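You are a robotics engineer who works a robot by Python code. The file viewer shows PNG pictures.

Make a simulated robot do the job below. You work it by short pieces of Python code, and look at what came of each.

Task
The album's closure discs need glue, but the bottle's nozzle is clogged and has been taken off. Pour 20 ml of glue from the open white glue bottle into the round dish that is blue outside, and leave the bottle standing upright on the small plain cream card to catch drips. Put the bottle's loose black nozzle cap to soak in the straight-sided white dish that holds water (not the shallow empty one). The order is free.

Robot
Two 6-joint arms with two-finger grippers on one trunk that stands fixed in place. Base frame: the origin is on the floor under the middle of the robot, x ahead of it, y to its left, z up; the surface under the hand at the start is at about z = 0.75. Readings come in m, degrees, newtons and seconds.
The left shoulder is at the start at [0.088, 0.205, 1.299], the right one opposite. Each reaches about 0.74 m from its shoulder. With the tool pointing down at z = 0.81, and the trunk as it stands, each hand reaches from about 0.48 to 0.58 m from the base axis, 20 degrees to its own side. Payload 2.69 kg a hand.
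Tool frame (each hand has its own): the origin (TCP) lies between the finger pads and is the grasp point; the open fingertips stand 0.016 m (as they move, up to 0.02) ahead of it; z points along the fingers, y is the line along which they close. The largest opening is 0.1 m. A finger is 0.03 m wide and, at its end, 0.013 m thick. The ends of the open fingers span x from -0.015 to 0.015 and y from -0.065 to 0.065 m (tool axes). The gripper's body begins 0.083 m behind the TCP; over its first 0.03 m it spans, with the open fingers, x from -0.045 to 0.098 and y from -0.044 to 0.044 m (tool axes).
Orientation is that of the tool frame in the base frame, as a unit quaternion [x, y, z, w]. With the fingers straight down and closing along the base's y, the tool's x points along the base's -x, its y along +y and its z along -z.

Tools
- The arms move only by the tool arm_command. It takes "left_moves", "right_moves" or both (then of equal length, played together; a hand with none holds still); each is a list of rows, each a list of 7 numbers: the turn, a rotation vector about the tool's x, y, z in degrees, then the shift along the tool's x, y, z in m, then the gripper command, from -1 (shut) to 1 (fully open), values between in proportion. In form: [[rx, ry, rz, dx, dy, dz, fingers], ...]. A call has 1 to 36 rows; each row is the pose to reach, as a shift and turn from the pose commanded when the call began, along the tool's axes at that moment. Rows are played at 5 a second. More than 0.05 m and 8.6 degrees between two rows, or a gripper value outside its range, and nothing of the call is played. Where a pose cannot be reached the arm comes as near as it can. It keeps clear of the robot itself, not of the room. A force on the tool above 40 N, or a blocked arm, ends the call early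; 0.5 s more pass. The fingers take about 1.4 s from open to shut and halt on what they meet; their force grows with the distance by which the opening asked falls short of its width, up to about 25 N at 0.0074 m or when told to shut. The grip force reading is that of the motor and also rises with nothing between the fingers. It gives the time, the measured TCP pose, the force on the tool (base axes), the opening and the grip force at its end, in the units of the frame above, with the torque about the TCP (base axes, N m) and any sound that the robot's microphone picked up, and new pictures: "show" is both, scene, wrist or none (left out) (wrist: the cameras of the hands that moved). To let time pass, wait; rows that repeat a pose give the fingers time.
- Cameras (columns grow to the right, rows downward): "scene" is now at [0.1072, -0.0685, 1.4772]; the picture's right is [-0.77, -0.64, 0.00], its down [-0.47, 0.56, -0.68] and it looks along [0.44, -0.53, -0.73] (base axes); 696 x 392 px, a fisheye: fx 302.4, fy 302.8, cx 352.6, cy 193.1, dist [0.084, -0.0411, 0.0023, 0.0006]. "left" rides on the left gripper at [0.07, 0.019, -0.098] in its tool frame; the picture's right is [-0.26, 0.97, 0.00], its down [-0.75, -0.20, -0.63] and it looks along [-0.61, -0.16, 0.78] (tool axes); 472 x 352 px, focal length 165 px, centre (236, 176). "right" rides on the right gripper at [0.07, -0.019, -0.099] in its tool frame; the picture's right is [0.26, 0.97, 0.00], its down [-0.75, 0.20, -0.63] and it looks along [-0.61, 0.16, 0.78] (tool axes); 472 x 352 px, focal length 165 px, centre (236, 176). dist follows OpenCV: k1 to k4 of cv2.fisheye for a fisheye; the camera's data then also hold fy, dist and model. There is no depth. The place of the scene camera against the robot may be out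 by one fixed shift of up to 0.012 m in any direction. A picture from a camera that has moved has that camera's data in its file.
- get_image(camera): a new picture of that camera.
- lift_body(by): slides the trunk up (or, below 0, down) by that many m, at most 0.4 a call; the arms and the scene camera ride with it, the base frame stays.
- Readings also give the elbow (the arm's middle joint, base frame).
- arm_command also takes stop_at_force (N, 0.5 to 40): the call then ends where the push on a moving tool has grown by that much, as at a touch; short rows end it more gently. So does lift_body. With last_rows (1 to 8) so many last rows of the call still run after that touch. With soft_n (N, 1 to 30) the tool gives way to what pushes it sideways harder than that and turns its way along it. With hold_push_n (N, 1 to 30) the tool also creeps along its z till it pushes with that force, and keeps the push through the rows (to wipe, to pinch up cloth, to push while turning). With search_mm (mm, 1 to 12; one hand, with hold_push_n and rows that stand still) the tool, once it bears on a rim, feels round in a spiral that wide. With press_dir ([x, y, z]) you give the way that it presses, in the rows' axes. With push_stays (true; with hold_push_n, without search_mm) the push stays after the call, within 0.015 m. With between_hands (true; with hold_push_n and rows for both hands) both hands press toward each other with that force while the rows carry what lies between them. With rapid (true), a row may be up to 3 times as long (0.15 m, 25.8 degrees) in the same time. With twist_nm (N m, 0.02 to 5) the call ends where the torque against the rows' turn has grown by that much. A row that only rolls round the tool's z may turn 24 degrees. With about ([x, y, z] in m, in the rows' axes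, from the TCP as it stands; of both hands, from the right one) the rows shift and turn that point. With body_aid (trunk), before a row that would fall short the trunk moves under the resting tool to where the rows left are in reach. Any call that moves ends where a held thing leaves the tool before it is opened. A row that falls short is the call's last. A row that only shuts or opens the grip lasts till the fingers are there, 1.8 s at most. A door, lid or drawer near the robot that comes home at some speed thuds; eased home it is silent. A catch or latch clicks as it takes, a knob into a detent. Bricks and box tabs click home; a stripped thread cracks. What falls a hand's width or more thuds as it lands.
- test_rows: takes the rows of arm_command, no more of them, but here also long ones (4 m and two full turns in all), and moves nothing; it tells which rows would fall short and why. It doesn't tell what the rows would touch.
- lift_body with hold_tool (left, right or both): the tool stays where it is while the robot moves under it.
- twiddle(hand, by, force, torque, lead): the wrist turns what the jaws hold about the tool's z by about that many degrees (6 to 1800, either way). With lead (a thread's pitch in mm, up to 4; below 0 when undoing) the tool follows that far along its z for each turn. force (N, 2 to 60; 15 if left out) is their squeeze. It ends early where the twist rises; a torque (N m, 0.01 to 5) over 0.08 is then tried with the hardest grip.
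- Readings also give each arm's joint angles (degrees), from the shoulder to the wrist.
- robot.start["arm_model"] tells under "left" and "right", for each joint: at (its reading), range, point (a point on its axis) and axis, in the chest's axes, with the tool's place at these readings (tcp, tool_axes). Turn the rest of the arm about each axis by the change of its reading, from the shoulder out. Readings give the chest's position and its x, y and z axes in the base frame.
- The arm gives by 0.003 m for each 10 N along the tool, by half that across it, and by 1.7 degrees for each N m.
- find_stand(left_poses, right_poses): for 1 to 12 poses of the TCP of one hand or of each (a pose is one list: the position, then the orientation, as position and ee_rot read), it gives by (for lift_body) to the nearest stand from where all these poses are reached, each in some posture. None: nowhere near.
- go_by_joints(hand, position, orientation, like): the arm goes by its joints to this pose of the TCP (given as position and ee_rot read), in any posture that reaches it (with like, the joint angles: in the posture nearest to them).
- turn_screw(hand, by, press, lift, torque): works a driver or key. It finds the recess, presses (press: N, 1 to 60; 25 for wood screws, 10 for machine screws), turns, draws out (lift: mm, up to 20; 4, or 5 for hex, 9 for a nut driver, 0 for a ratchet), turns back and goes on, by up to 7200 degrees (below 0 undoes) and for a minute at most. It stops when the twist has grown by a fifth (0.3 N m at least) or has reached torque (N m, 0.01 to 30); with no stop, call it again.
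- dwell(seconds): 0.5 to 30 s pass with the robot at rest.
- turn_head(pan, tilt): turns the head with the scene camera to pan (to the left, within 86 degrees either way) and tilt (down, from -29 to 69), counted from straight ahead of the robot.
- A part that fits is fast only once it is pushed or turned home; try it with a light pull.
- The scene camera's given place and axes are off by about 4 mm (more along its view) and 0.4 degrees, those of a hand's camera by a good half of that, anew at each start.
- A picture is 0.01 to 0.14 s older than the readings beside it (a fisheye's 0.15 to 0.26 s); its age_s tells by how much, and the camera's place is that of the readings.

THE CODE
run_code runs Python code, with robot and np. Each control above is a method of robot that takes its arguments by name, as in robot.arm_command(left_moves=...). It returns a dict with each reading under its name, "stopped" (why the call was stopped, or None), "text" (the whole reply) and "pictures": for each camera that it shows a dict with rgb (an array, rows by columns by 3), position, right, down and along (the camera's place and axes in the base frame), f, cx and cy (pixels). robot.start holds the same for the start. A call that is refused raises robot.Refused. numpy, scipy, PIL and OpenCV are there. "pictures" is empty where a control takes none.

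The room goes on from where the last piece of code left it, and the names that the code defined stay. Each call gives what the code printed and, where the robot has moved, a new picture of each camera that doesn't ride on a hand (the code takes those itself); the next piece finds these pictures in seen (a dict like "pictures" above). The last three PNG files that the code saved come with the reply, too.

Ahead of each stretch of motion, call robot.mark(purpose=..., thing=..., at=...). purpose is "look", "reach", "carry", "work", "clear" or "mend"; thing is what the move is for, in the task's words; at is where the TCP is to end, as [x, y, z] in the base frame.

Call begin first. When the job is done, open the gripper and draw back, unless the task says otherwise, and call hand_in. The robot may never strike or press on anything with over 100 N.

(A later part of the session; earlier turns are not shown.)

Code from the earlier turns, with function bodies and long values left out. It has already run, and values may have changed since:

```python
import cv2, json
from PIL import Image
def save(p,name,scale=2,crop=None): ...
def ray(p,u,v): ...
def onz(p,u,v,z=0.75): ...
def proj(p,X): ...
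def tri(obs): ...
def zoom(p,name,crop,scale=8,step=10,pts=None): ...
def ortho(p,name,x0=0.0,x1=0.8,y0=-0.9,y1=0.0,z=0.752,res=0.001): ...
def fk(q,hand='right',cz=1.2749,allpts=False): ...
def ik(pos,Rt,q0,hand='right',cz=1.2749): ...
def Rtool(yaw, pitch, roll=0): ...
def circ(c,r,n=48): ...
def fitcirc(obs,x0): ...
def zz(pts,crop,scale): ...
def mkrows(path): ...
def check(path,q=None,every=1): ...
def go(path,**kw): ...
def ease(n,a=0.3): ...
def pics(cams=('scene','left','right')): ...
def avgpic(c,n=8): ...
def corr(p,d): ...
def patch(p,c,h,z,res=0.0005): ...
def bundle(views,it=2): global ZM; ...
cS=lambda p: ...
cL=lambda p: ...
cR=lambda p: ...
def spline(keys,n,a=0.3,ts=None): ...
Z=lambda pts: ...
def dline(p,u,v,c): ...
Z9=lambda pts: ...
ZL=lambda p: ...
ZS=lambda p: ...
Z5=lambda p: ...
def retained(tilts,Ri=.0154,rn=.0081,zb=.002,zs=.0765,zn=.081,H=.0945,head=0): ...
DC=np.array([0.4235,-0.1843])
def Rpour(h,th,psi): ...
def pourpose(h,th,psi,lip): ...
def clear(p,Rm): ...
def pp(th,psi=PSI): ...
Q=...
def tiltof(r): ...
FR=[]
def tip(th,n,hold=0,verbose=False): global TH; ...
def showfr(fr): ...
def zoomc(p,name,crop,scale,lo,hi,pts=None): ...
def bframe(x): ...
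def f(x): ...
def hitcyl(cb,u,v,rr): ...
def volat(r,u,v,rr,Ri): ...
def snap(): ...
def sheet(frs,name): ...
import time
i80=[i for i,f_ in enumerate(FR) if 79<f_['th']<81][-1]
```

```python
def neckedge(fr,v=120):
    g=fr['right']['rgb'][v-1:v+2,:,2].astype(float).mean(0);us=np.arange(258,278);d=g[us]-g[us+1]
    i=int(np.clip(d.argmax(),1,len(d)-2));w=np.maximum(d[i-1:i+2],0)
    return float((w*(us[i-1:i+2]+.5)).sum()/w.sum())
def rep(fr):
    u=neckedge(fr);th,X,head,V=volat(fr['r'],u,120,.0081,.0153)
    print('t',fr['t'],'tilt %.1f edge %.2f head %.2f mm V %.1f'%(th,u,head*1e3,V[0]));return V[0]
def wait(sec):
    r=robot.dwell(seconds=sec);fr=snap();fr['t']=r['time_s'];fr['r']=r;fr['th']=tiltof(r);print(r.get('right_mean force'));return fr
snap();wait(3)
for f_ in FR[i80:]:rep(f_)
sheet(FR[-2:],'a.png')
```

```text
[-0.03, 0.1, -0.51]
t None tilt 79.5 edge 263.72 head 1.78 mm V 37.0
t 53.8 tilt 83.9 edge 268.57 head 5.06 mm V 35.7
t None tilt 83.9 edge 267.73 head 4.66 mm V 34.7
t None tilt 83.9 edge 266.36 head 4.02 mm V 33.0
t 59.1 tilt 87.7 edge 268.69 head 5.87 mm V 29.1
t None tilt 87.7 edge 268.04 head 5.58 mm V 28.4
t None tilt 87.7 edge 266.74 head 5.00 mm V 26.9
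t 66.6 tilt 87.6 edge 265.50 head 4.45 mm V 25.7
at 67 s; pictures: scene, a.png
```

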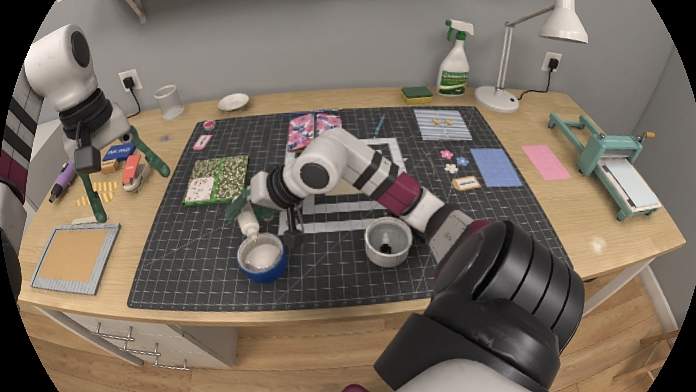

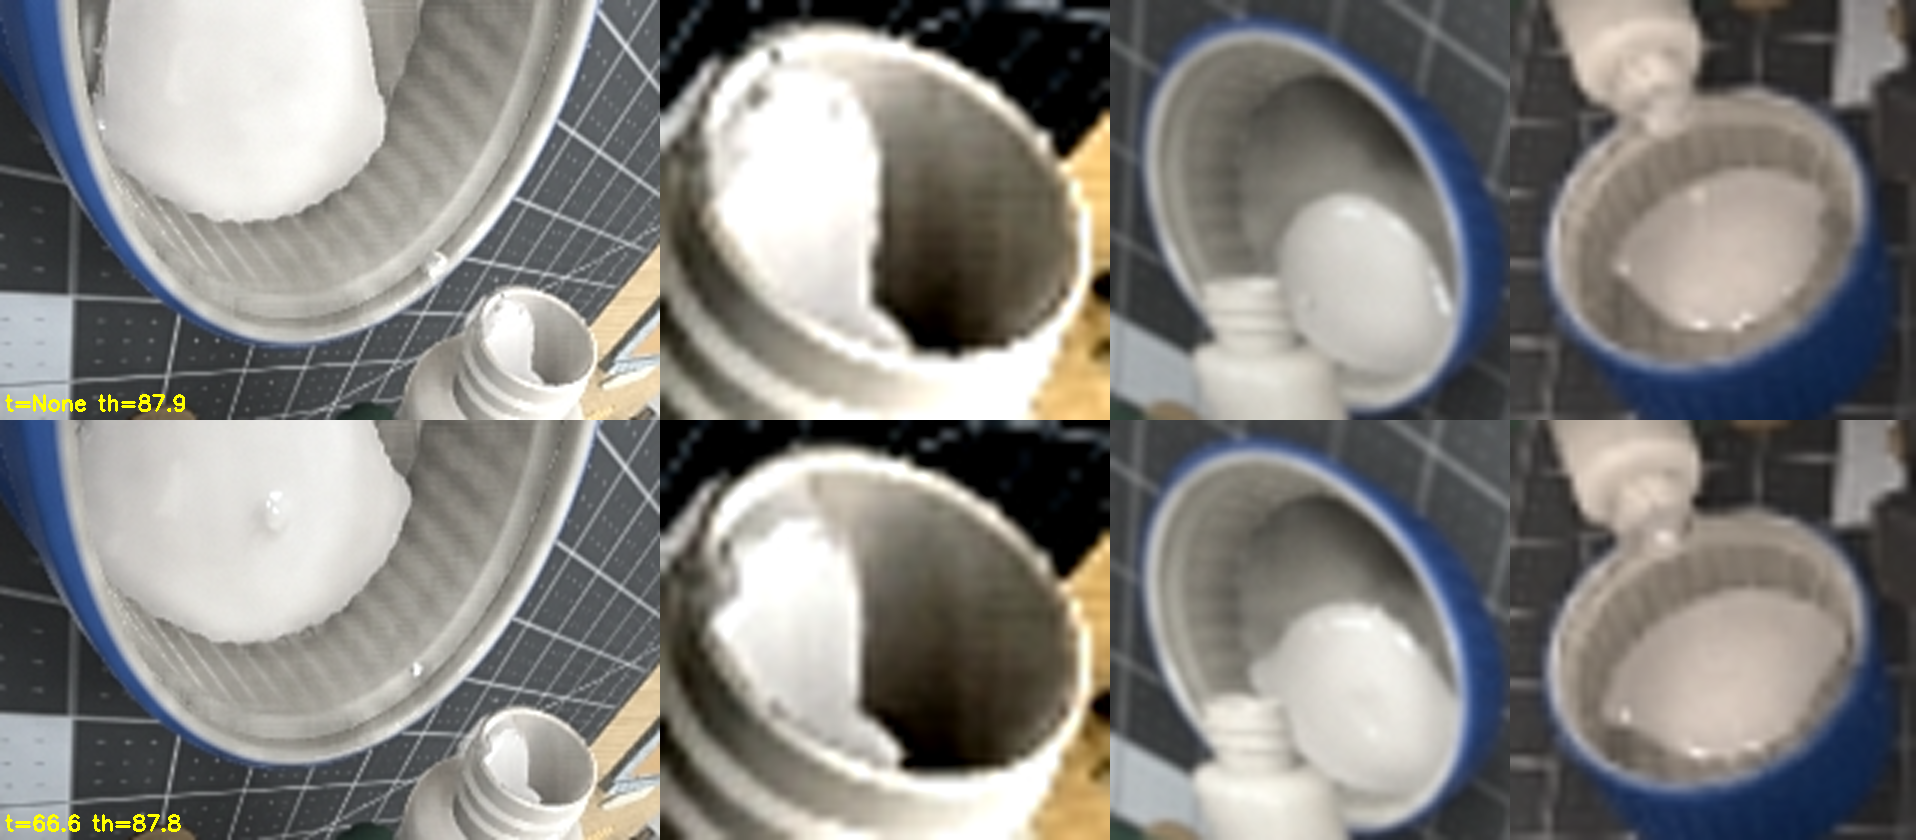

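```python
snap();tip(91,5);wait(2.5)
for f_ in FR[-3:]:rep(f_)
sheet(FR[-3:],'a.png')
def unwrap(p,c=DC,az=np.arange(-80,140,.25),zs=np.arange(.806,.752,-.0001),rf=lambda z:np.interp(z,[.7636,.79,.795,.801],[.0374,.0388,.041,.0425])):
    A,Zz=np.meshgrid(np.radians(az),zs);rr=rf(Zz)
    q=proj(p,np.stack([c[0]+rr*np.cos(A),c[1]+rr*np.sin(A),Zz],-1).reshape(-1,3)).astype(np.float32)
    return cv2.remap(p['rgb'],q[:,0].reshape(A.shape),q[:,1].reshape(A.shape),cv2.INTER_CUBIC)
ims=[unwrap(cR(x)) for x in(Q[55]['right'],Q[75]['right'],FR[i80+4]['right'],FR[-1]['right'])]
for im in ims:
    for z in(.76,.765,.77,.80): y=int(round((.806-z)/.0001));cv2.line(im,(0,y),(30,y),(255,0,0));cv2.putText(im,str(z),(32,y+4),0,.4,(255,0,0))
Image.fromarray(np.vstack([np.hstack(ims[:2]),np.hstack(ims[2:])])).save('b.png')
```

```text
t 70.4 tilt 90.82 None [-0.1, -0.8, -0.4] 0.0293
[-0.2, -0.04, -0.28]
t None tilt 87.6 edge 264.82 head 4.16 mm V 24.9
t 70.4 tilt 90.6 edge 266.64 head 5.60 mm V 21.9
t 73.0 tilt 90.6 edge 266.00 head 5.32 mm V 21.3
at 73 s; pictures: scene, a.png, b.png
```

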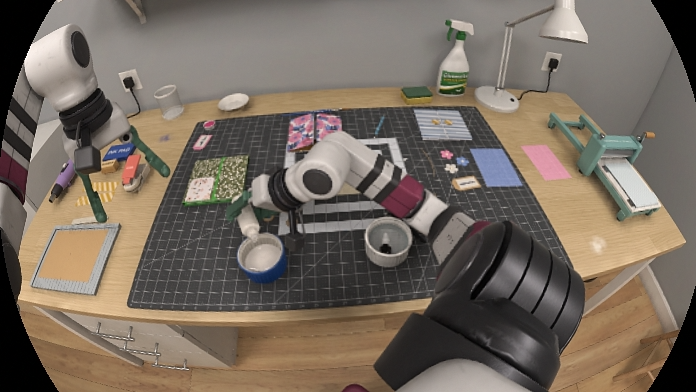

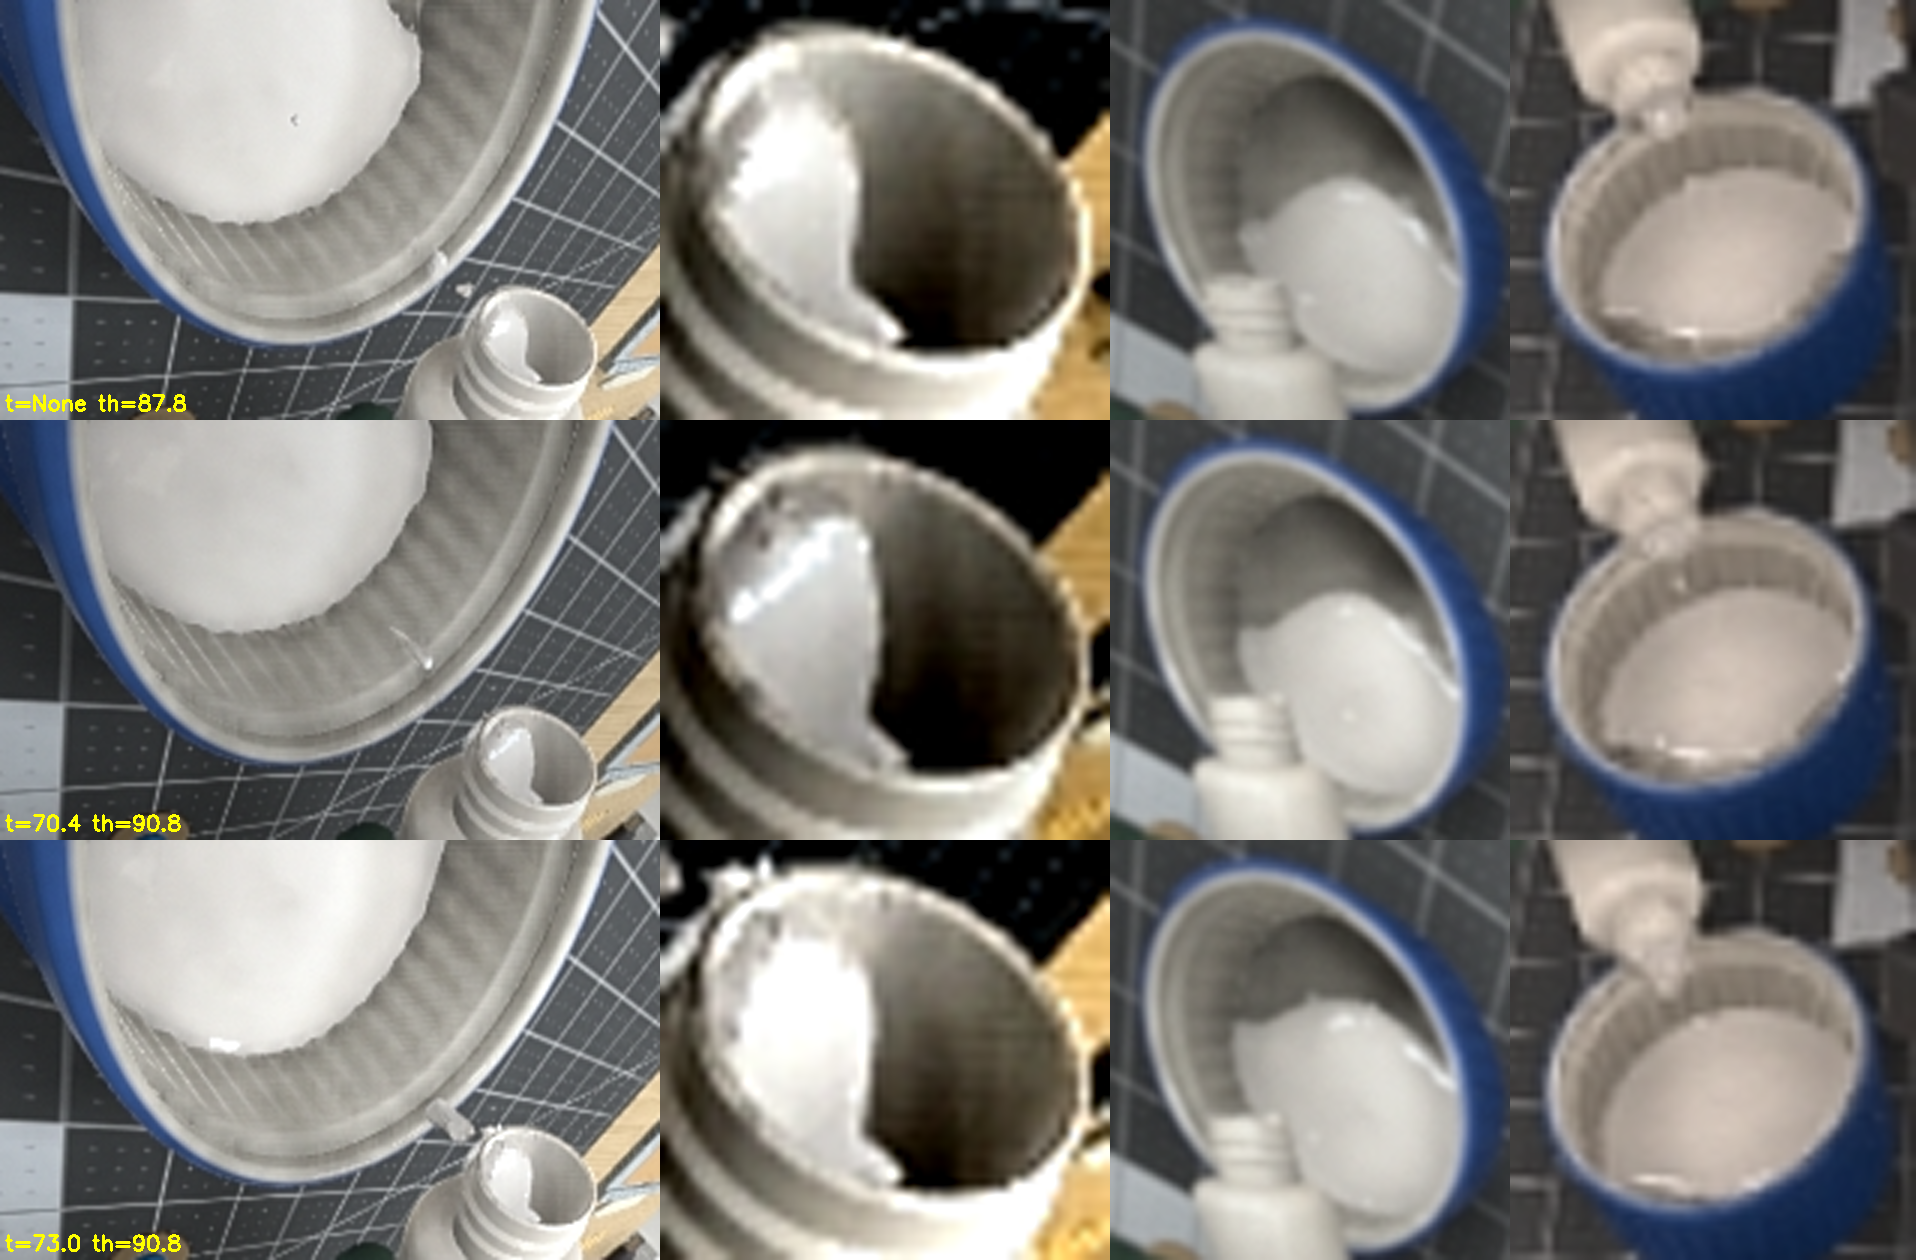

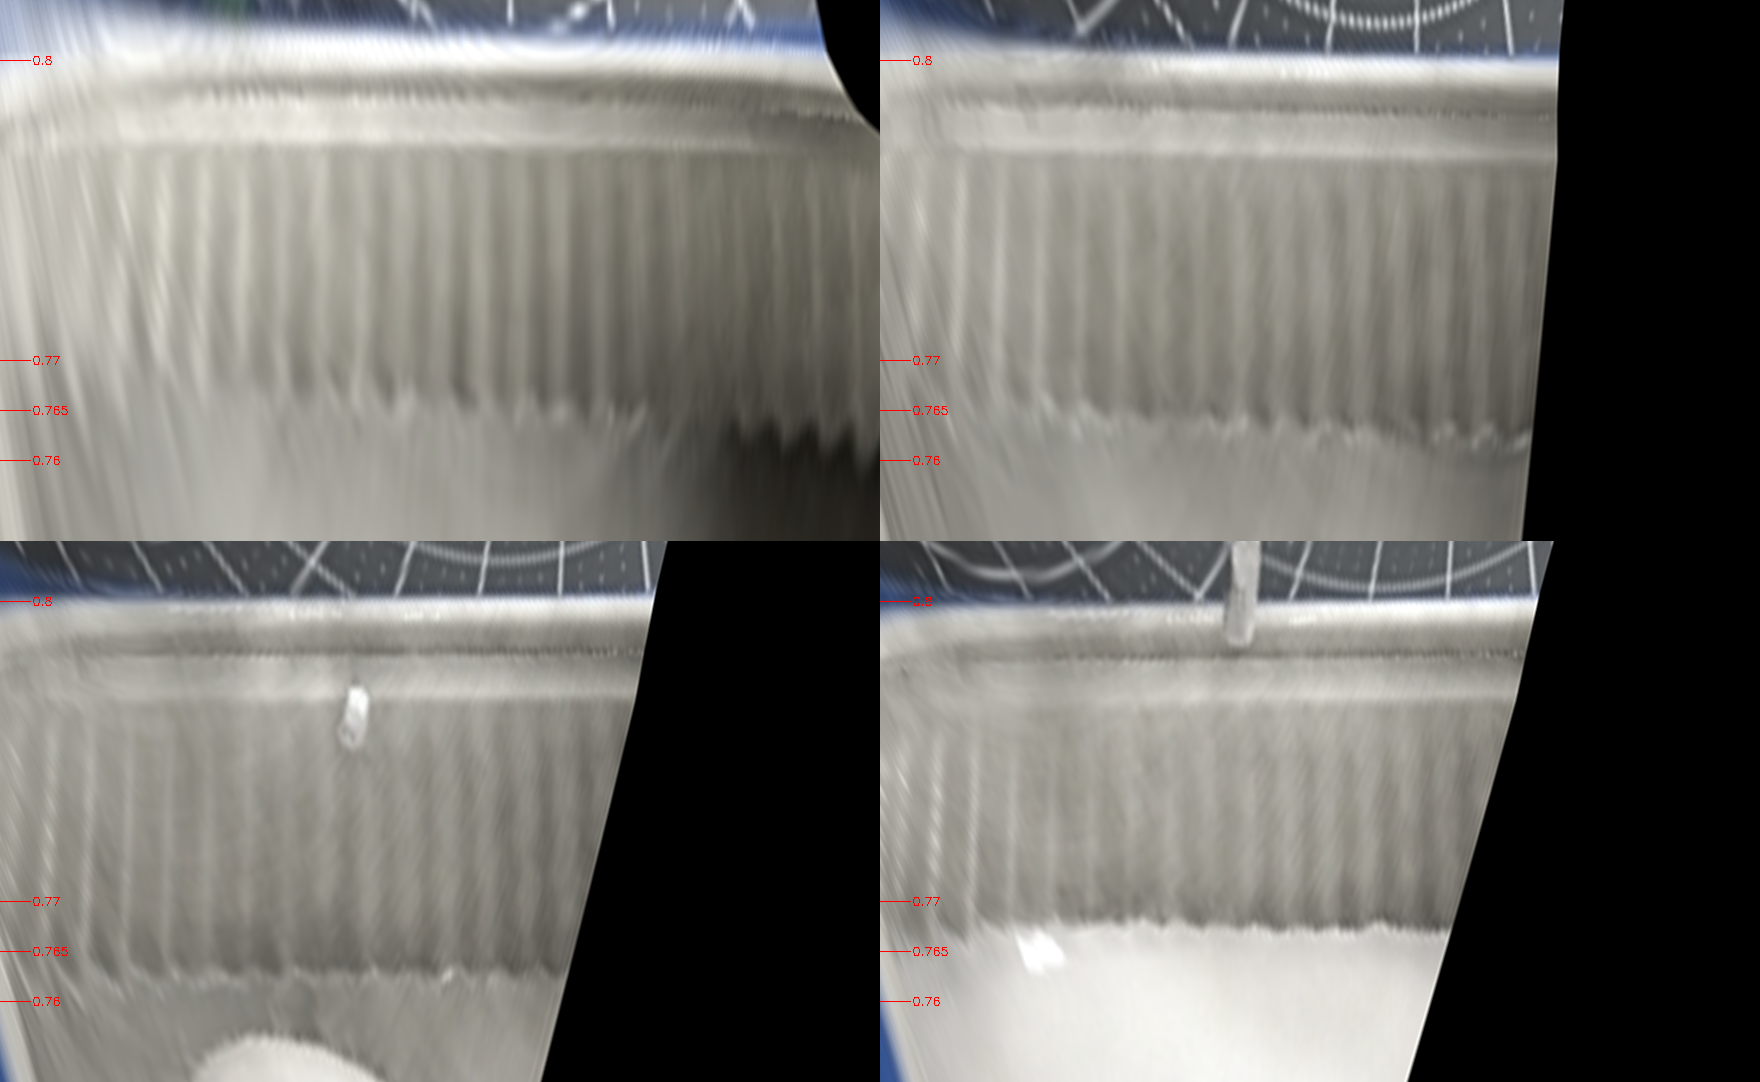

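```python
snap();wait(3)
for f_ in FR[-3:]:rep(f_)
def top(p,z=.7655,h=.045,res=.0002):
    xs=DC[0]+np.arange(h,-h,-res);ys=DC[1]+np.arange(h,-h,-res);Y,X=np.meshgrid(ys,xs)
    q=proj(p,np.stack([X.ravel(),Y.ravel(),np.full(X.size,z)],1)).astype(np.float32)
    im=cv2.remap(p['rgb'],q[:,0].reshape(X.shape),q[:,1].reshape(X.shape),cv2.INTER_CUBIC)
    cv2.circle(im,(225,225),int(.0374/res),(255,0,0),1);cv2.drawMarker(im,(225,225),(255,0,0),0,10);return im
def tops(frs,name): Image.fromarray(np.vstack([np.hstack([top(cL(f_['left'])) for f_ in frs]),np.hstack([top(cS(f_['scene'])) for f_ in frs])])).save(name)
tops([FR[i80+3],FR[i80+7],FR[-3],FR[-1]],'b.png');sheet(FR[-2:],'a.png')
```

```text
[-0.01, 0.05, -0.34]
t 73.0 tilt 90.6 edge 266.00 head 5.32 mm V 21.3
t None tilt 90.6 edge 265.81 head 5.24 mm V 21.1
t 78.4 tilt 90.6 edge 264.67 head 4.77 mm V 19.9
at 78 s; pictures: scene, b.png, a.png
```

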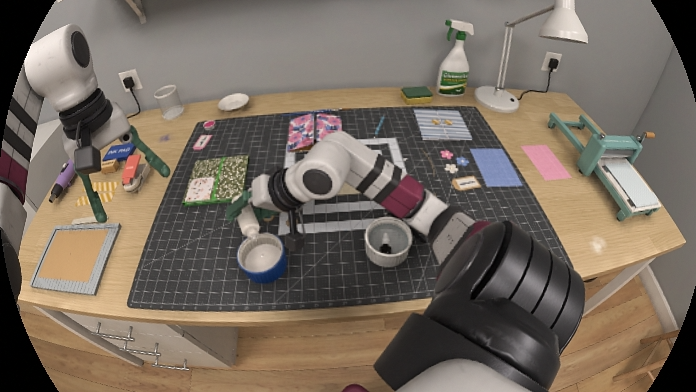

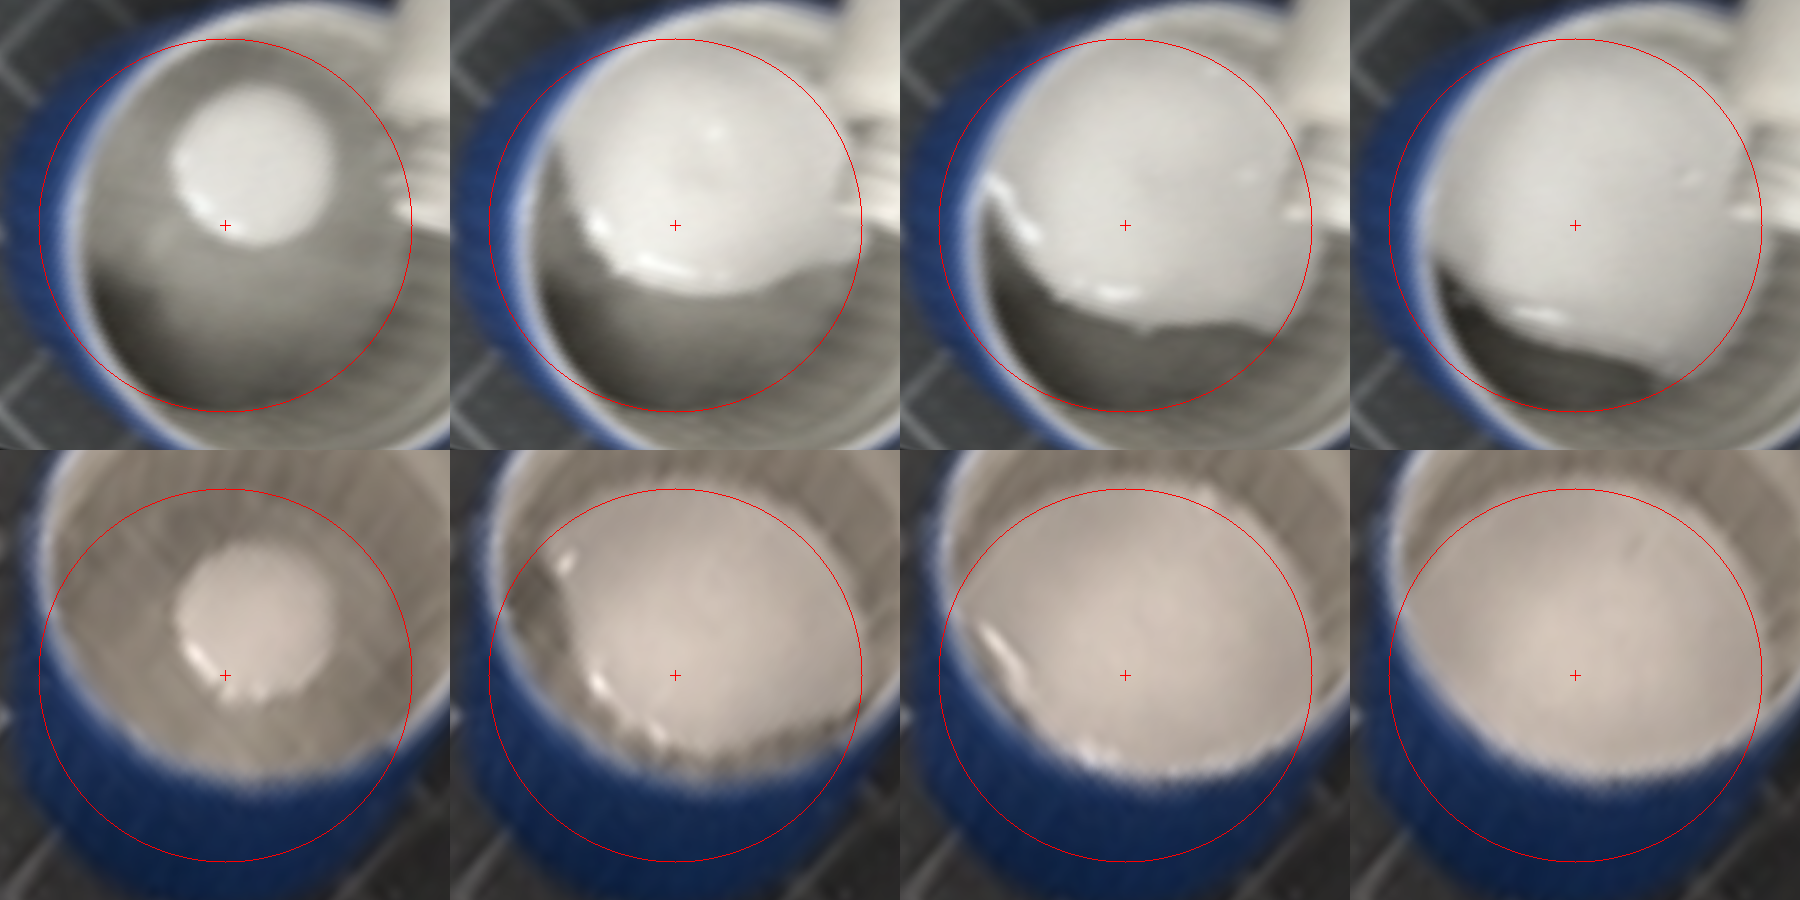

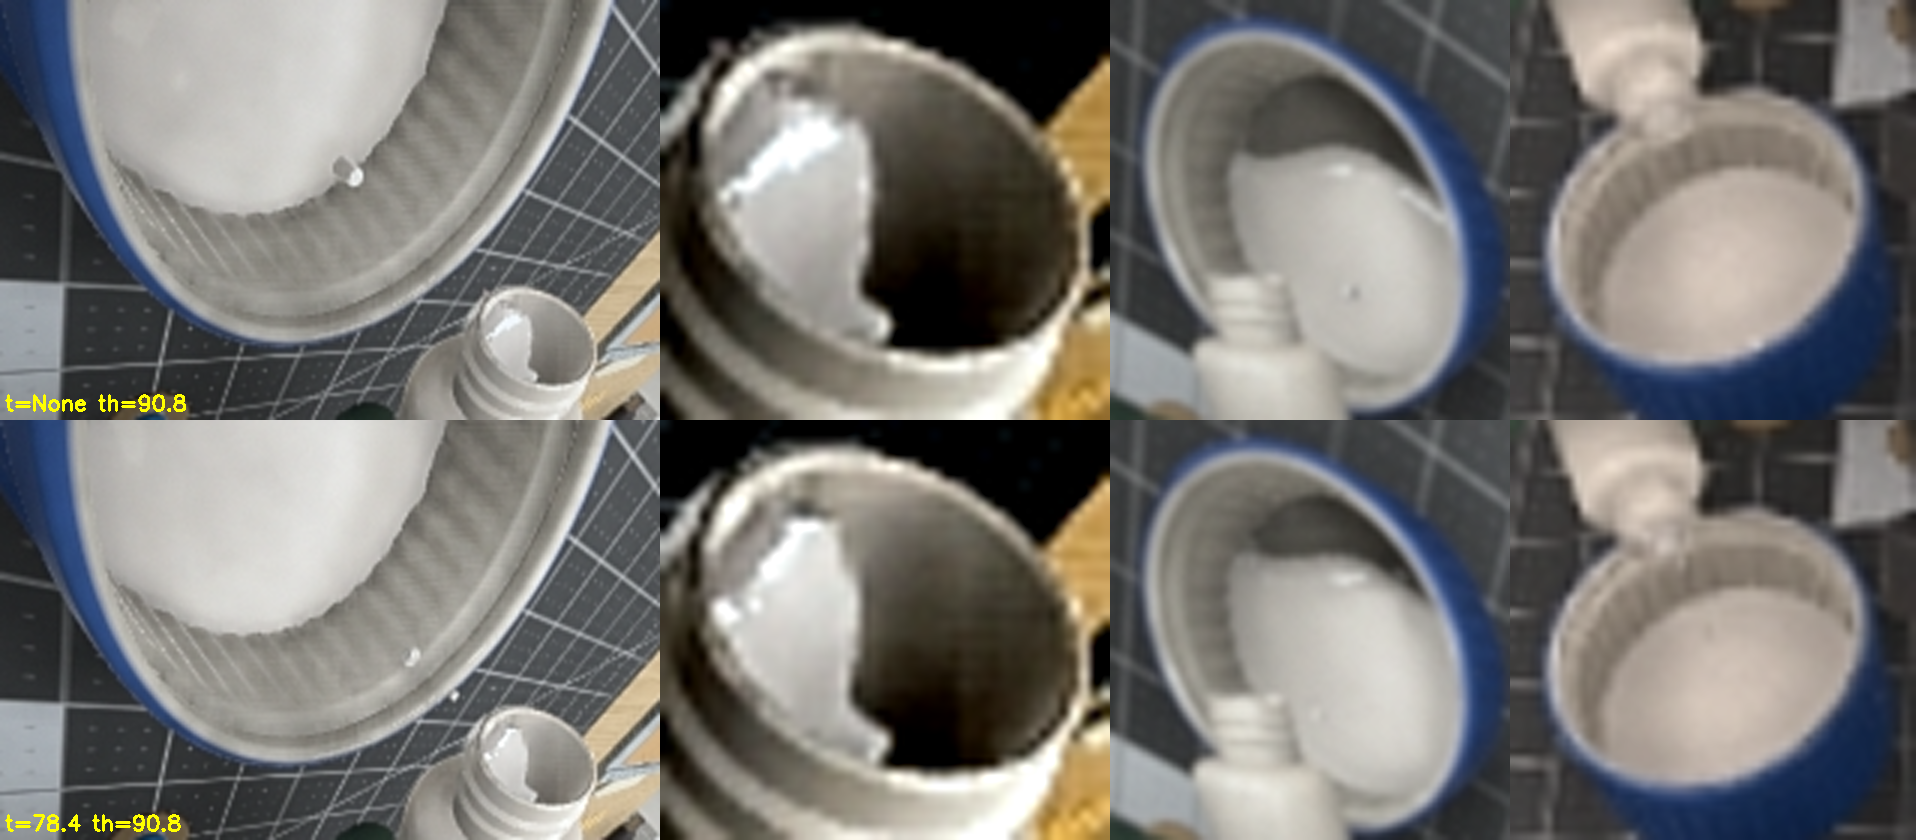

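```python
snap();tip(92.3,3);wait(2)
for f_ in FR[-4:]:rep(f_)
def walllevel(p,az=np.arange(-20,50,.25)):
    zs=np.arange(.806,.752,-.0001);g=unwrap(cR(p),az=az,zs=zs).astype(float)[:,:,2].mean(1);d=np.gradient(cv2.GaussianBlur(g[:,None],(0,0),2)[:,0])
    m=(zs<.772)&(zs>.760);a=zs[m][d[m].argmax()];m=(zs<.7935)&(zs>.787);b=zs[m][d[m].argmin()]
    return round(a,4),round(b,4),round((b-a)*1e3,2)
for f_ in FR[i80-1:]:print(f_['t'],round(f_['th'],1),walllevel(f_['right']))
tops(FR[-4:],'b.png');sheet(FR[-2:],'a.png')
```

```text
t 81.8 tilt 92.32 None [0.1, -0.6, -0.3] 0.0293
[-0.06, 0.06, -0.37]
t 78.4 tilt 90.6 edge 264.67 head 4.77 mm V 19.9
t None tilt 90.6 edge 263.90 head 4.46 mm V 19.2
t 81.8 tilt 92.1 edge 264.52 head 5.02 mm V 17.2
t 83.9 tilt 92.1 edge 264.71 head 5.11 mm V 17.5
None 79.7 (np.float64(0.7636), np.float64(0.7904), np.float64(26.8))
None 79.7 (np.float64(0.7637), np.float64(0.7904), np.float64(26.7))
53.8 84.1 (np.float64(0.7623), np.float64(0.7894), np.float64(27.1))
None 84.1 (np.float64(0.7622), np.float64(0.7894), np.float64(27.2))
None 84.1 (np.float64(0.7622), np.float64(0.7894), np.float64(27.2))
59.1 87.9 (np.float64(0.763), np.float64(0.7902), np.float64(27.2))
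None 87.9 (np.float64(0.7671), np.float64(0.7902), np.float64(23.1))
None 87.9 (np.float64(0.7674), np.float64(0.7902), np.float64(22.8))
66.6 87.8 (np.float64(0.7674), np.float64(0.7902), np.float64(22.8))
None 87.8 (np.float64(0.7675), np.float64(0.7902), np.float64(22.7))
70.4 90.8 (np.float64(0.7671), np.float64(0.7899), np.float64(22.8))
73.0 90.8 (np.float64(0.7674), np.float64(0.79), np.float64(22.6))
None 90.8 (np.float64(0.7672), np.float64(0.79), np.float64(22.8))
78.4 90.8 (np.float64(0.7673), np.float64(0.79), np.float64(22.7))
None 90.8 (np.float64(0.7671), np.float64(0.79), np.float64(22.9))
81.8 92.3 (np.float64(0.7675), np.float64(0.7903), np.float64(22.8))
83.9 92.3 (np.float64(0.768), np.float64(0.7902), np.float64(22.2))
at 84 s; pictures: scene, b.png, a.png
```

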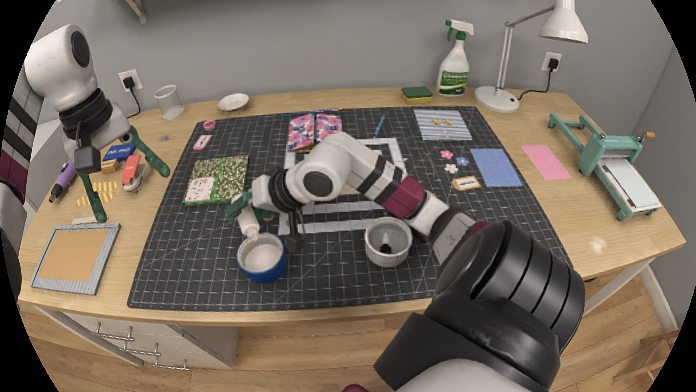

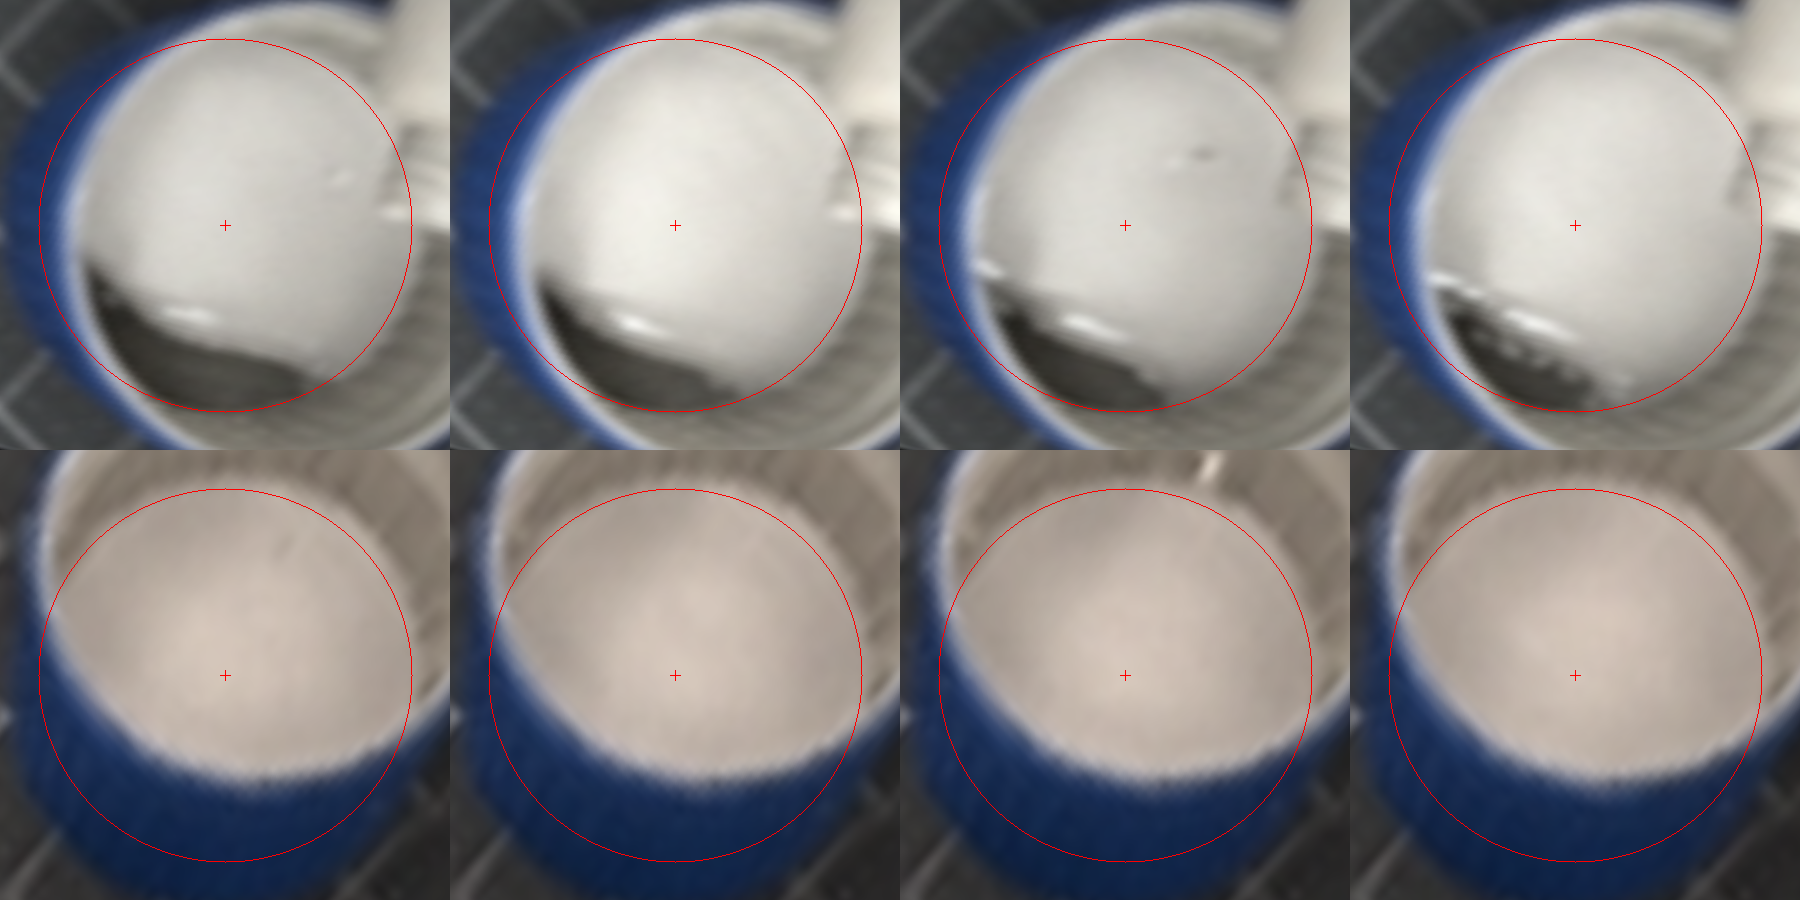

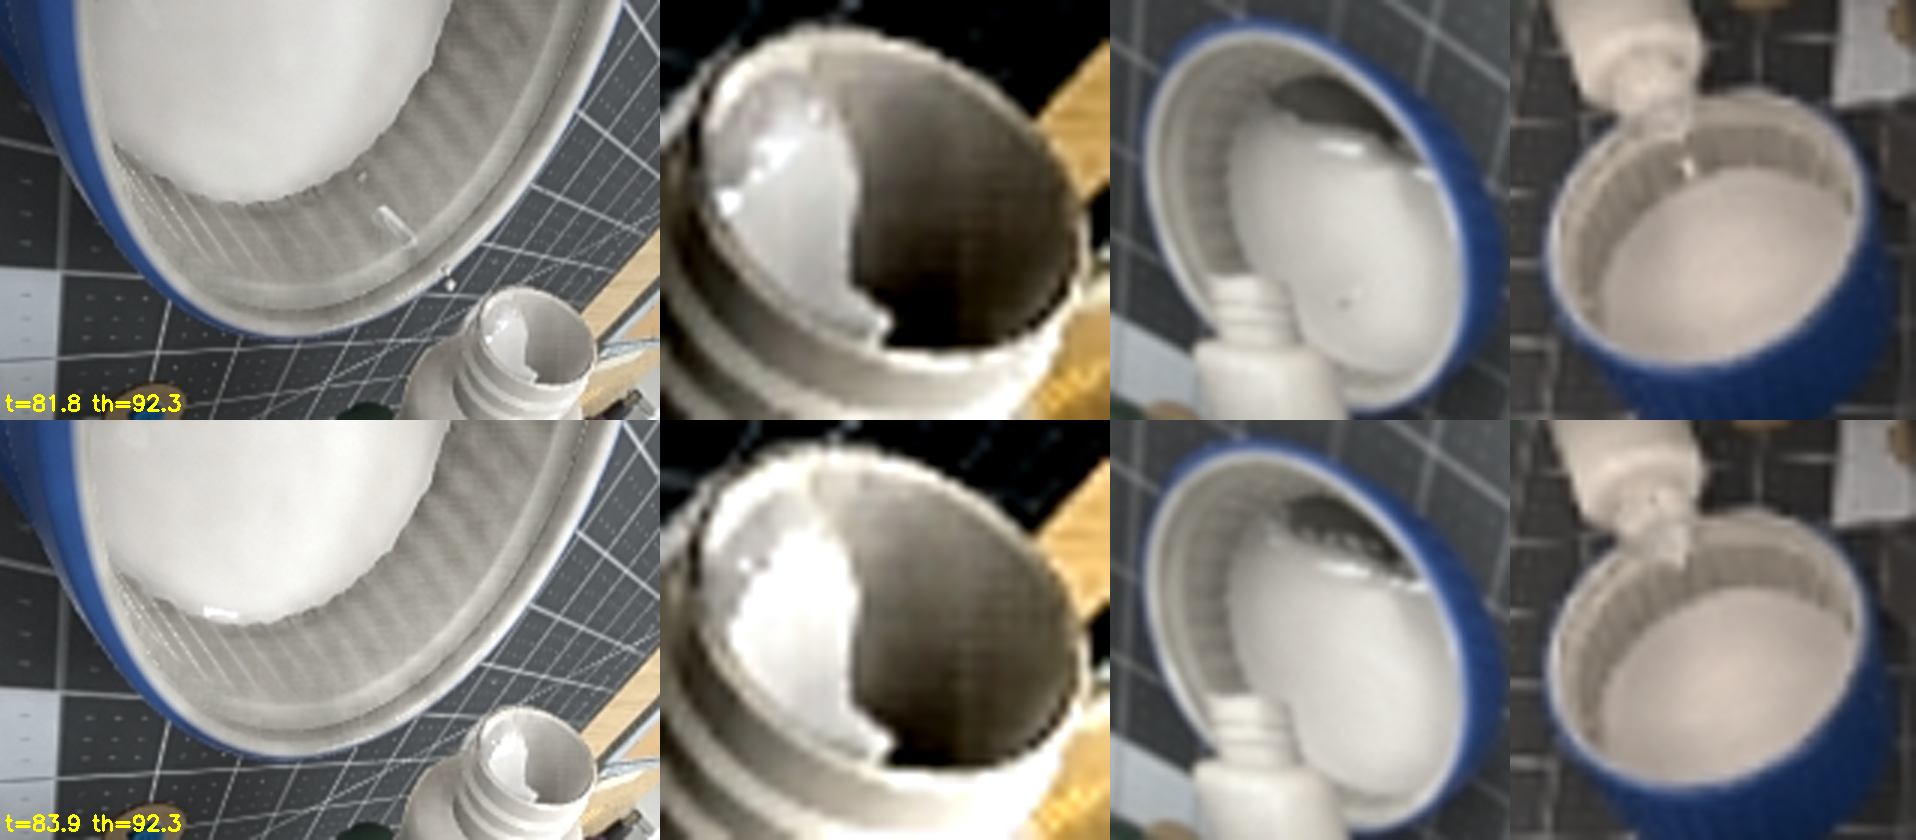

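```python
snap();wait(3)
tip(55,8)
for f_ in FR[-3:-1]:rep(f_);print(walllevel(f_['right']))
time.sleep(1.0);snap()
tops(FR[-4:],'b.png');sheet(FR[-3:],'a.png');save(FR[-1]['right'],'right.png',2.5)
```

```text
[0.05, 0.12, -0.36]
t 91.4 tilt 55.02 None [-0.5, -0.3, -0.5] 0.0293
t None tilt 92.1 edge 263.84 head 4.77 mm V 16.6
(np.float64(0.7681), np.float64(0.7903), np.float64(22.2))
t 89.3 tilt 92.1 edge 263.53 head 4.64 mm V 16.3
(np.float64(0.7679), np.float64(0.7902), np.float64(22.3))
at 92 s; pictures: scene, b.png, a.png, right.png
```

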